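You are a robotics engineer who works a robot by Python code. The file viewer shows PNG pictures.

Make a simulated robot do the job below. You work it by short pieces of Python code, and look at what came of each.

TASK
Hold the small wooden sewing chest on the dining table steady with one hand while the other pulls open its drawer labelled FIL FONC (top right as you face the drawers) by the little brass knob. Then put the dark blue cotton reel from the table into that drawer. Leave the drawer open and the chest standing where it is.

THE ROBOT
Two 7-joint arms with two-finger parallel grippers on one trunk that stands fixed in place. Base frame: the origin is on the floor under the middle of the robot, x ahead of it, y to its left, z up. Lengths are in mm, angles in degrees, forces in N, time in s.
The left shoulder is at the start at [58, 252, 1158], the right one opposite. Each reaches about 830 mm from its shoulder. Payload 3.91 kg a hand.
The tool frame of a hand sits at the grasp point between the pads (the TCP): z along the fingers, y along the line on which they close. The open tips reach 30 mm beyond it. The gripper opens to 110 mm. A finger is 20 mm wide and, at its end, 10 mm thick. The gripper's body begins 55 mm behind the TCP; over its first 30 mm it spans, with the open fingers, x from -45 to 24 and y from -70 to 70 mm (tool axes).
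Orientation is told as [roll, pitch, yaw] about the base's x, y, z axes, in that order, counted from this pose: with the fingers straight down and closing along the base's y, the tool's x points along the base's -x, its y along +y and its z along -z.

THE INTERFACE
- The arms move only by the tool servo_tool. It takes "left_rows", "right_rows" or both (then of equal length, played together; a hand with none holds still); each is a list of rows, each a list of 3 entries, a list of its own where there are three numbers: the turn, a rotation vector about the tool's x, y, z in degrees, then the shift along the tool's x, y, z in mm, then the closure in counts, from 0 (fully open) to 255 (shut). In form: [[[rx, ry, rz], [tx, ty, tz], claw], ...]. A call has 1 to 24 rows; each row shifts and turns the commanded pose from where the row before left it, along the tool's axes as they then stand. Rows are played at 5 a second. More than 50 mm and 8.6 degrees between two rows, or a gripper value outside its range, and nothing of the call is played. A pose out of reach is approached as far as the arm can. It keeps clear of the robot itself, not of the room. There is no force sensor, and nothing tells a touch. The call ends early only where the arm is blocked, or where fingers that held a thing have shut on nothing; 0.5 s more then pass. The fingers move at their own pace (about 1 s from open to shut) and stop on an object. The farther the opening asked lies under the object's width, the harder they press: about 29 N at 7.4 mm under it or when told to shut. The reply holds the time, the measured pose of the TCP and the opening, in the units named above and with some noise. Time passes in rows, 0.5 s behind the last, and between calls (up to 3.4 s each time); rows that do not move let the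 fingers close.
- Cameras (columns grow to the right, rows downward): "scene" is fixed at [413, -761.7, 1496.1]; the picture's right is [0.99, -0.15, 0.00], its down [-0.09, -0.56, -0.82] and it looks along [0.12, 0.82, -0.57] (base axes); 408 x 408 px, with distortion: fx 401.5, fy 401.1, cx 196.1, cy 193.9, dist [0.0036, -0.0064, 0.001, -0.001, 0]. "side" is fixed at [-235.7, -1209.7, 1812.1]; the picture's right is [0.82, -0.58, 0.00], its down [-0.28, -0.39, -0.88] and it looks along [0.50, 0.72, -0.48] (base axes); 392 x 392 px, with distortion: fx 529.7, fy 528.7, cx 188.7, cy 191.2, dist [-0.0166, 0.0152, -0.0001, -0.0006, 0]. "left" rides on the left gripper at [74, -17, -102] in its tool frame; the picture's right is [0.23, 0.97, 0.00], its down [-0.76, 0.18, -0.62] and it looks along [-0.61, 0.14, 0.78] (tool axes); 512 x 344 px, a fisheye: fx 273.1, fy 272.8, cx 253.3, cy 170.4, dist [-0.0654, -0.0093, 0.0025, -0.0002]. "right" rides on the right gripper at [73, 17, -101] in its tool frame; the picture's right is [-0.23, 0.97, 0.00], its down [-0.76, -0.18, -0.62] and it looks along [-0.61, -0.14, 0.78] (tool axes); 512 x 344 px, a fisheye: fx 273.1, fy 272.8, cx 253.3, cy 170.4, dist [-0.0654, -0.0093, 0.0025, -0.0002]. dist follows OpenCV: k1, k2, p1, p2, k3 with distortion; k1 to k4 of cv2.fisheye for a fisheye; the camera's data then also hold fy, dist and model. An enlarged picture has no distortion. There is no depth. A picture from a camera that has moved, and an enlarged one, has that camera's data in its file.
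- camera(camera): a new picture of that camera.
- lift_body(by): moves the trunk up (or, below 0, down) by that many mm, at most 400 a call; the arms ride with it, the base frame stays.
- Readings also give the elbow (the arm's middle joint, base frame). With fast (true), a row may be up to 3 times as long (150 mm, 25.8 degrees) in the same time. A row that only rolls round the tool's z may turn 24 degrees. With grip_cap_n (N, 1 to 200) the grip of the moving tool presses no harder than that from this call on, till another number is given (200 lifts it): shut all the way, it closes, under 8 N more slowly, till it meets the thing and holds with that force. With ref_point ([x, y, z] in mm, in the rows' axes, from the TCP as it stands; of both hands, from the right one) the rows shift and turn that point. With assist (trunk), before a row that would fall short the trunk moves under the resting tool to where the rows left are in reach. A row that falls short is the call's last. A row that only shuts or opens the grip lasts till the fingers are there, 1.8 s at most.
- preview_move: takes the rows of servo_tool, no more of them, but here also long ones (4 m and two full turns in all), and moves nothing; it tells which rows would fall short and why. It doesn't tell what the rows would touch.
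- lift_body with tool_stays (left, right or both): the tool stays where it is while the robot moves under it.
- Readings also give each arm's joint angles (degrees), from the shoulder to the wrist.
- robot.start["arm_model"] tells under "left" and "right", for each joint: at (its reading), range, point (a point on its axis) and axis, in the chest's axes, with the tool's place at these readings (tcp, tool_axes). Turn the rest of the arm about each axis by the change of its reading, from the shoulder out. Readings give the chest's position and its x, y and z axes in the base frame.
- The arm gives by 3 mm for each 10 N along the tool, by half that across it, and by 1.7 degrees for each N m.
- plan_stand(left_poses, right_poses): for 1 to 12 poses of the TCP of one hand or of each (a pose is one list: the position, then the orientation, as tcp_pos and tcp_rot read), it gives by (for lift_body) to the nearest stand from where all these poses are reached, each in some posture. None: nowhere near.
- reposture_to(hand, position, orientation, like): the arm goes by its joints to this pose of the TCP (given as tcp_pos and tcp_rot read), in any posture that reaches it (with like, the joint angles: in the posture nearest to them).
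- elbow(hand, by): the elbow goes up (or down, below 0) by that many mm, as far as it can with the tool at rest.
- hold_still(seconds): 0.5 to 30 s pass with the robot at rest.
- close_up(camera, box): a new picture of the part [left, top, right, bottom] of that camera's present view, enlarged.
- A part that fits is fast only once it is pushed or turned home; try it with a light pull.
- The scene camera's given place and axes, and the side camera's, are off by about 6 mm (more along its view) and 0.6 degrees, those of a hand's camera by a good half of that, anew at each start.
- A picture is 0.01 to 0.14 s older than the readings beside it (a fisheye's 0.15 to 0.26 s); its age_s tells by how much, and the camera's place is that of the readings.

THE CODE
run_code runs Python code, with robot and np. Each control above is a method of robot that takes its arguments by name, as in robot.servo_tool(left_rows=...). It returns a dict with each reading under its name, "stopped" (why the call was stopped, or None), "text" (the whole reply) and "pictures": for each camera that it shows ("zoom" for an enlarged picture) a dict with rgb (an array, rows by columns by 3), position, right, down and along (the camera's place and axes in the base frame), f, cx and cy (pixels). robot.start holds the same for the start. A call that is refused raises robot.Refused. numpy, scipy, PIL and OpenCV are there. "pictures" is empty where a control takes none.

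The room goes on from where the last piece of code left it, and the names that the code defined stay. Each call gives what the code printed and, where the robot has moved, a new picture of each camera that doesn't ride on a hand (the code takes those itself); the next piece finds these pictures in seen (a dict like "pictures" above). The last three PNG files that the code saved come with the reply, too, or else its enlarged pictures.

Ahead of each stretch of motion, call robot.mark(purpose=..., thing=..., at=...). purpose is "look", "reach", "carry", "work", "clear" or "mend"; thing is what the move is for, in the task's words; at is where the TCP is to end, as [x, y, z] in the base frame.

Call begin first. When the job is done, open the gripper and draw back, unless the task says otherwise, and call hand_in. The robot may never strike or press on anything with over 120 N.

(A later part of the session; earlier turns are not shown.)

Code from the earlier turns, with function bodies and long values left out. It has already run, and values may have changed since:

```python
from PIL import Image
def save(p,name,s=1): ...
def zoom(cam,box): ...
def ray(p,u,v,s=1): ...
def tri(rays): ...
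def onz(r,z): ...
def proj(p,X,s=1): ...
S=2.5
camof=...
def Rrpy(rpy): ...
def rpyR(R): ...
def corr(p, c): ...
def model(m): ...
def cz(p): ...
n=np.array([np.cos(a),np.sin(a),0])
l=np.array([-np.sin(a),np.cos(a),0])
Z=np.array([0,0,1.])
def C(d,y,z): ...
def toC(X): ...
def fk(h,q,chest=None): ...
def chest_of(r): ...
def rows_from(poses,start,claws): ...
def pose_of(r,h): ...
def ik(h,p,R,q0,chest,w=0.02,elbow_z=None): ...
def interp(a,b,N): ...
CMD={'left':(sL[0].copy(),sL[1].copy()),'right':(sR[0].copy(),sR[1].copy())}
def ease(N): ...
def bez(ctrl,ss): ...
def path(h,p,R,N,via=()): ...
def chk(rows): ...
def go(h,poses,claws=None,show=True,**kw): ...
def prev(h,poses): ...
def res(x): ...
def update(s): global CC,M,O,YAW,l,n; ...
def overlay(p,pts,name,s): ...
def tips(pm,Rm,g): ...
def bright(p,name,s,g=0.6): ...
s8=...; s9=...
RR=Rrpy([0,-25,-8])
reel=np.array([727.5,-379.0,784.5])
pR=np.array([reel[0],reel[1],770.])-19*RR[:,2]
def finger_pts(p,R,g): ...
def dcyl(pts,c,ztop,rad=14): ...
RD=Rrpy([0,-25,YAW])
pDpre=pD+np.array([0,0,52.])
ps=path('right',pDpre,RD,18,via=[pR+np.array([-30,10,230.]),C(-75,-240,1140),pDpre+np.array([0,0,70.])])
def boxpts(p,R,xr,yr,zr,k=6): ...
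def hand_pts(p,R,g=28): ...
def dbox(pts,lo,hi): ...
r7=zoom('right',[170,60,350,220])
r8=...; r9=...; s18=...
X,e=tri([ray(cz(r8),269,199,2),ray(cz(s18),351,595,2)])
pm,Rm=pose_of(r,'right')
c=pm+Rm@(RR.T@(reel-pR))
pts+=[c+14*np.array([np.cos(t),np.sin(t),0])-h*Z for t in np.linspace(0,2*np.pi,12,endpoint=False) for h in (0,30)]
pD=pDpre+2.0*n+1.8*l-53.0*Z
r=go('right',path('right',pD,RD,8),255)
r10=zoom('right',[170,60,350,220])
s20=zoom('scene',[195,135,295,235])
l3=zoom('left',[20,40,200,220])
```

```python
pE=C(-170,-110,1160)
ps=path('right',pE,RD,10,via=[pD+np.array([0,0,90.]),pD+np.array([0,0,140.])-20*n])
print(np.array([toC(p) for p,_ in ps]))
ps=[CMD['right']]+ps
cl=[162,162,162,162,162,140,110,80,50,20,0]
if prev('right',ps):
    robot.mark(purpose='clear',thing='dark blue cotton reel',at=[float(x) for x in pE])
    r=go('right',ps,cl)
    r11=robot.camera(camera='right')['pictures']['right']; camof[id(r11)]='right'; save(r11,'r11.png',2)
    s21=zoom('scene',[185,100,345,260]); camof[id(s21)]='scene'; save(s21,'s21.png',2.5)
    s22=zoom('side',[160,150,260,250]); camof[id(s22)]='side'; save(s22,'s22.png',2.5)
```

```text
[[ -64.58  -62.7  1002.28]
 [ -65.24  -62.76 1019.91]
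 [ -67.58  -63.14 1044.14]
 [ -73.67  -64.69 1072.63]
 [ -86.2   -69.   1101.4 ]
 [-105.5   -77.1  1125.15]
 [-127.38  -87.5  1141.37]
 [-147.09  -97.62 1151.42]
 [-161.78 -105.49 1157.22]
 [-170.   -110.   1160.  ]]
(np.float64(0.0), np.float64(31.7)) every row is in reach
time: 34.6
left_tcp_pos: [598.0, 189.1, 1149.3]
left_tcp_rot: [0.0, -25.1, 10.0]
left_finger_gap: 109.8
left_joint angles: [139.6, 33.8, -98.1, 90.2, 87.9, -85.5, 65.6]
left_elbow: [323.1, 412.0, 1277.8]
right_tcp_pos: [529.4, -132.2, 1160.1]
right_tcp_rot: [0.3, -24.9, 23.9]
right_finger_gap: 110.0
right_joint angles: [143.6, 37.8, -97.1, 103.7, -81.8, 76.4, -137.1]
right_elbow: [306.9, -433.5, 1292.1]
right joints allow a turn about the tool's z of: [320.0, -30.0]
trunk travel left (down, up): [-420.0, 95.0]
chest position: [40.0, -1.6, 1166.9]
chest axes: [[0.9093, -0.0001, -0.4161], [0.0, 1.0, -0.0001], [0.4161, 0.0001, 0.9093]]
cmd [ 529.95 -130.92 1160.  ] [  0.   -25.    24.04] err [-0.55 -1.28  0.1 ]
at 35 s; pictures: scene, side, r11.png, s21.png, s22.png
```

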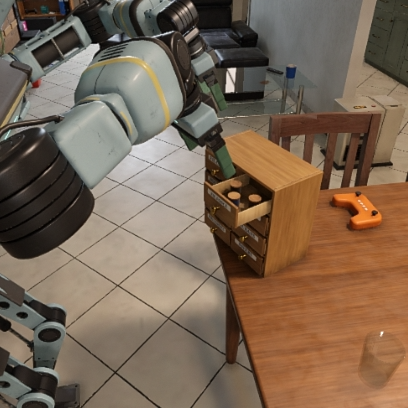

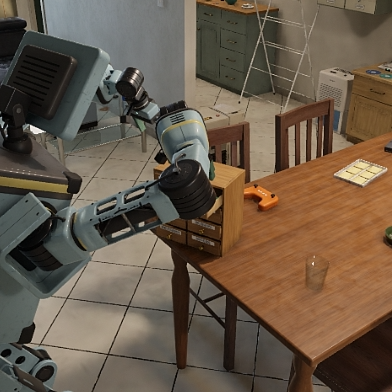

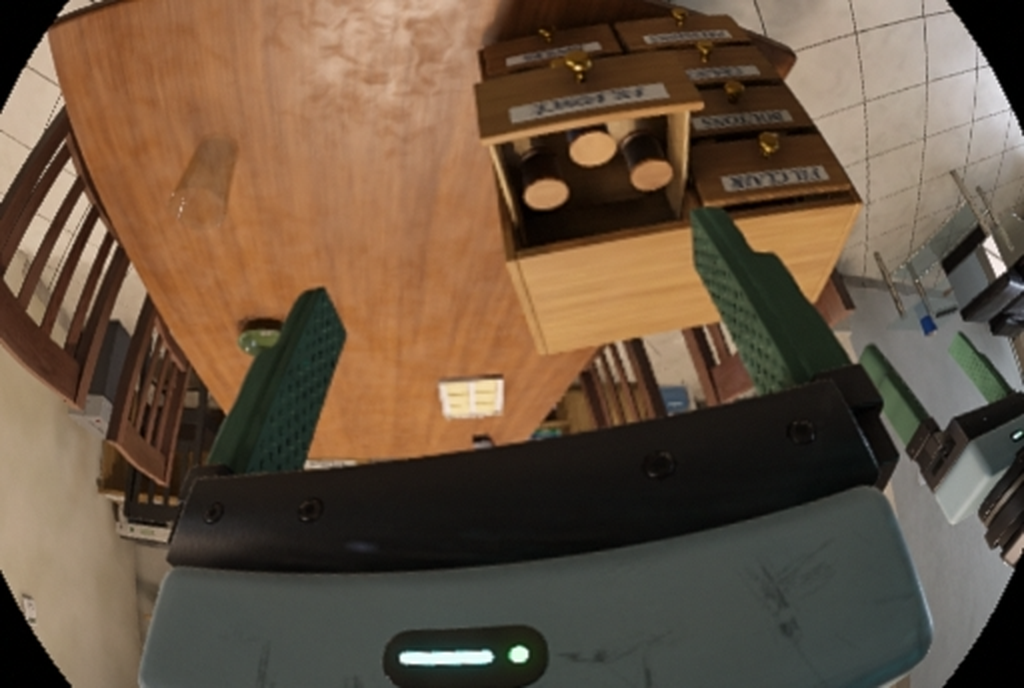

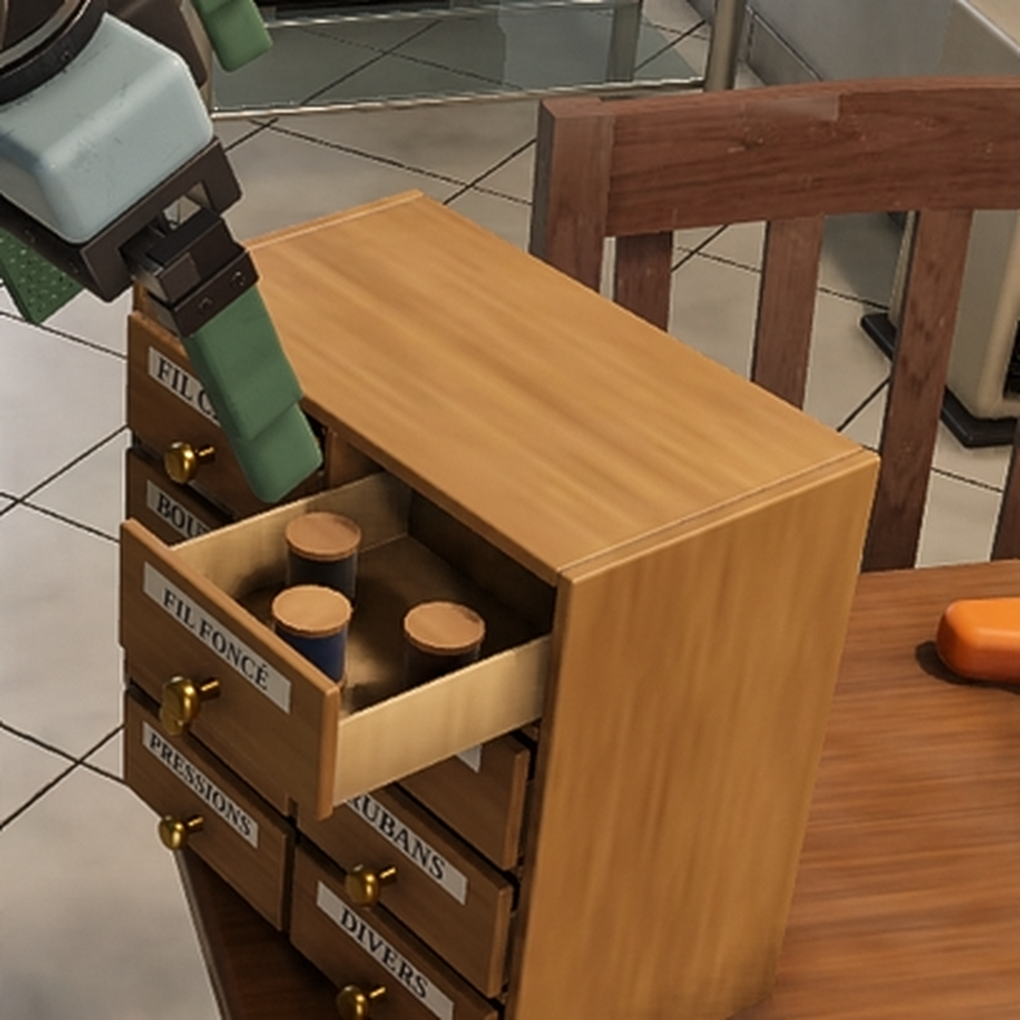

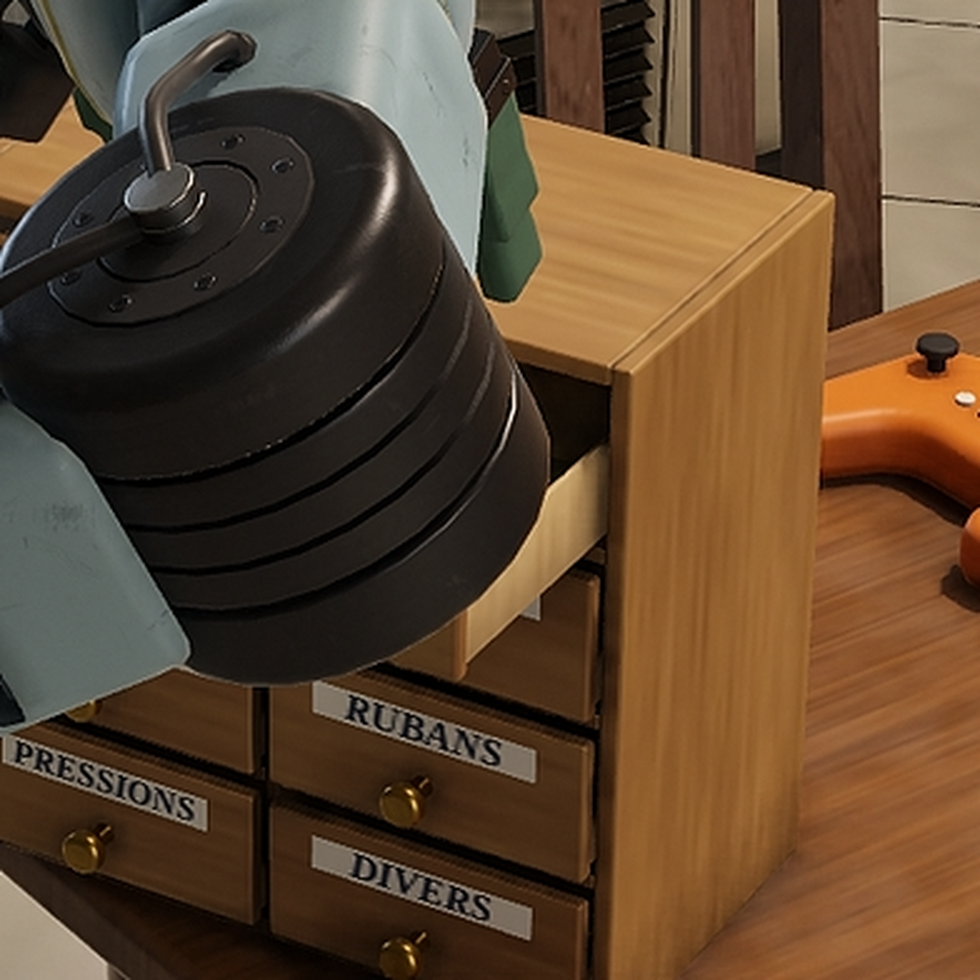

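Request:
hand_in()

```text
Handed in.
```

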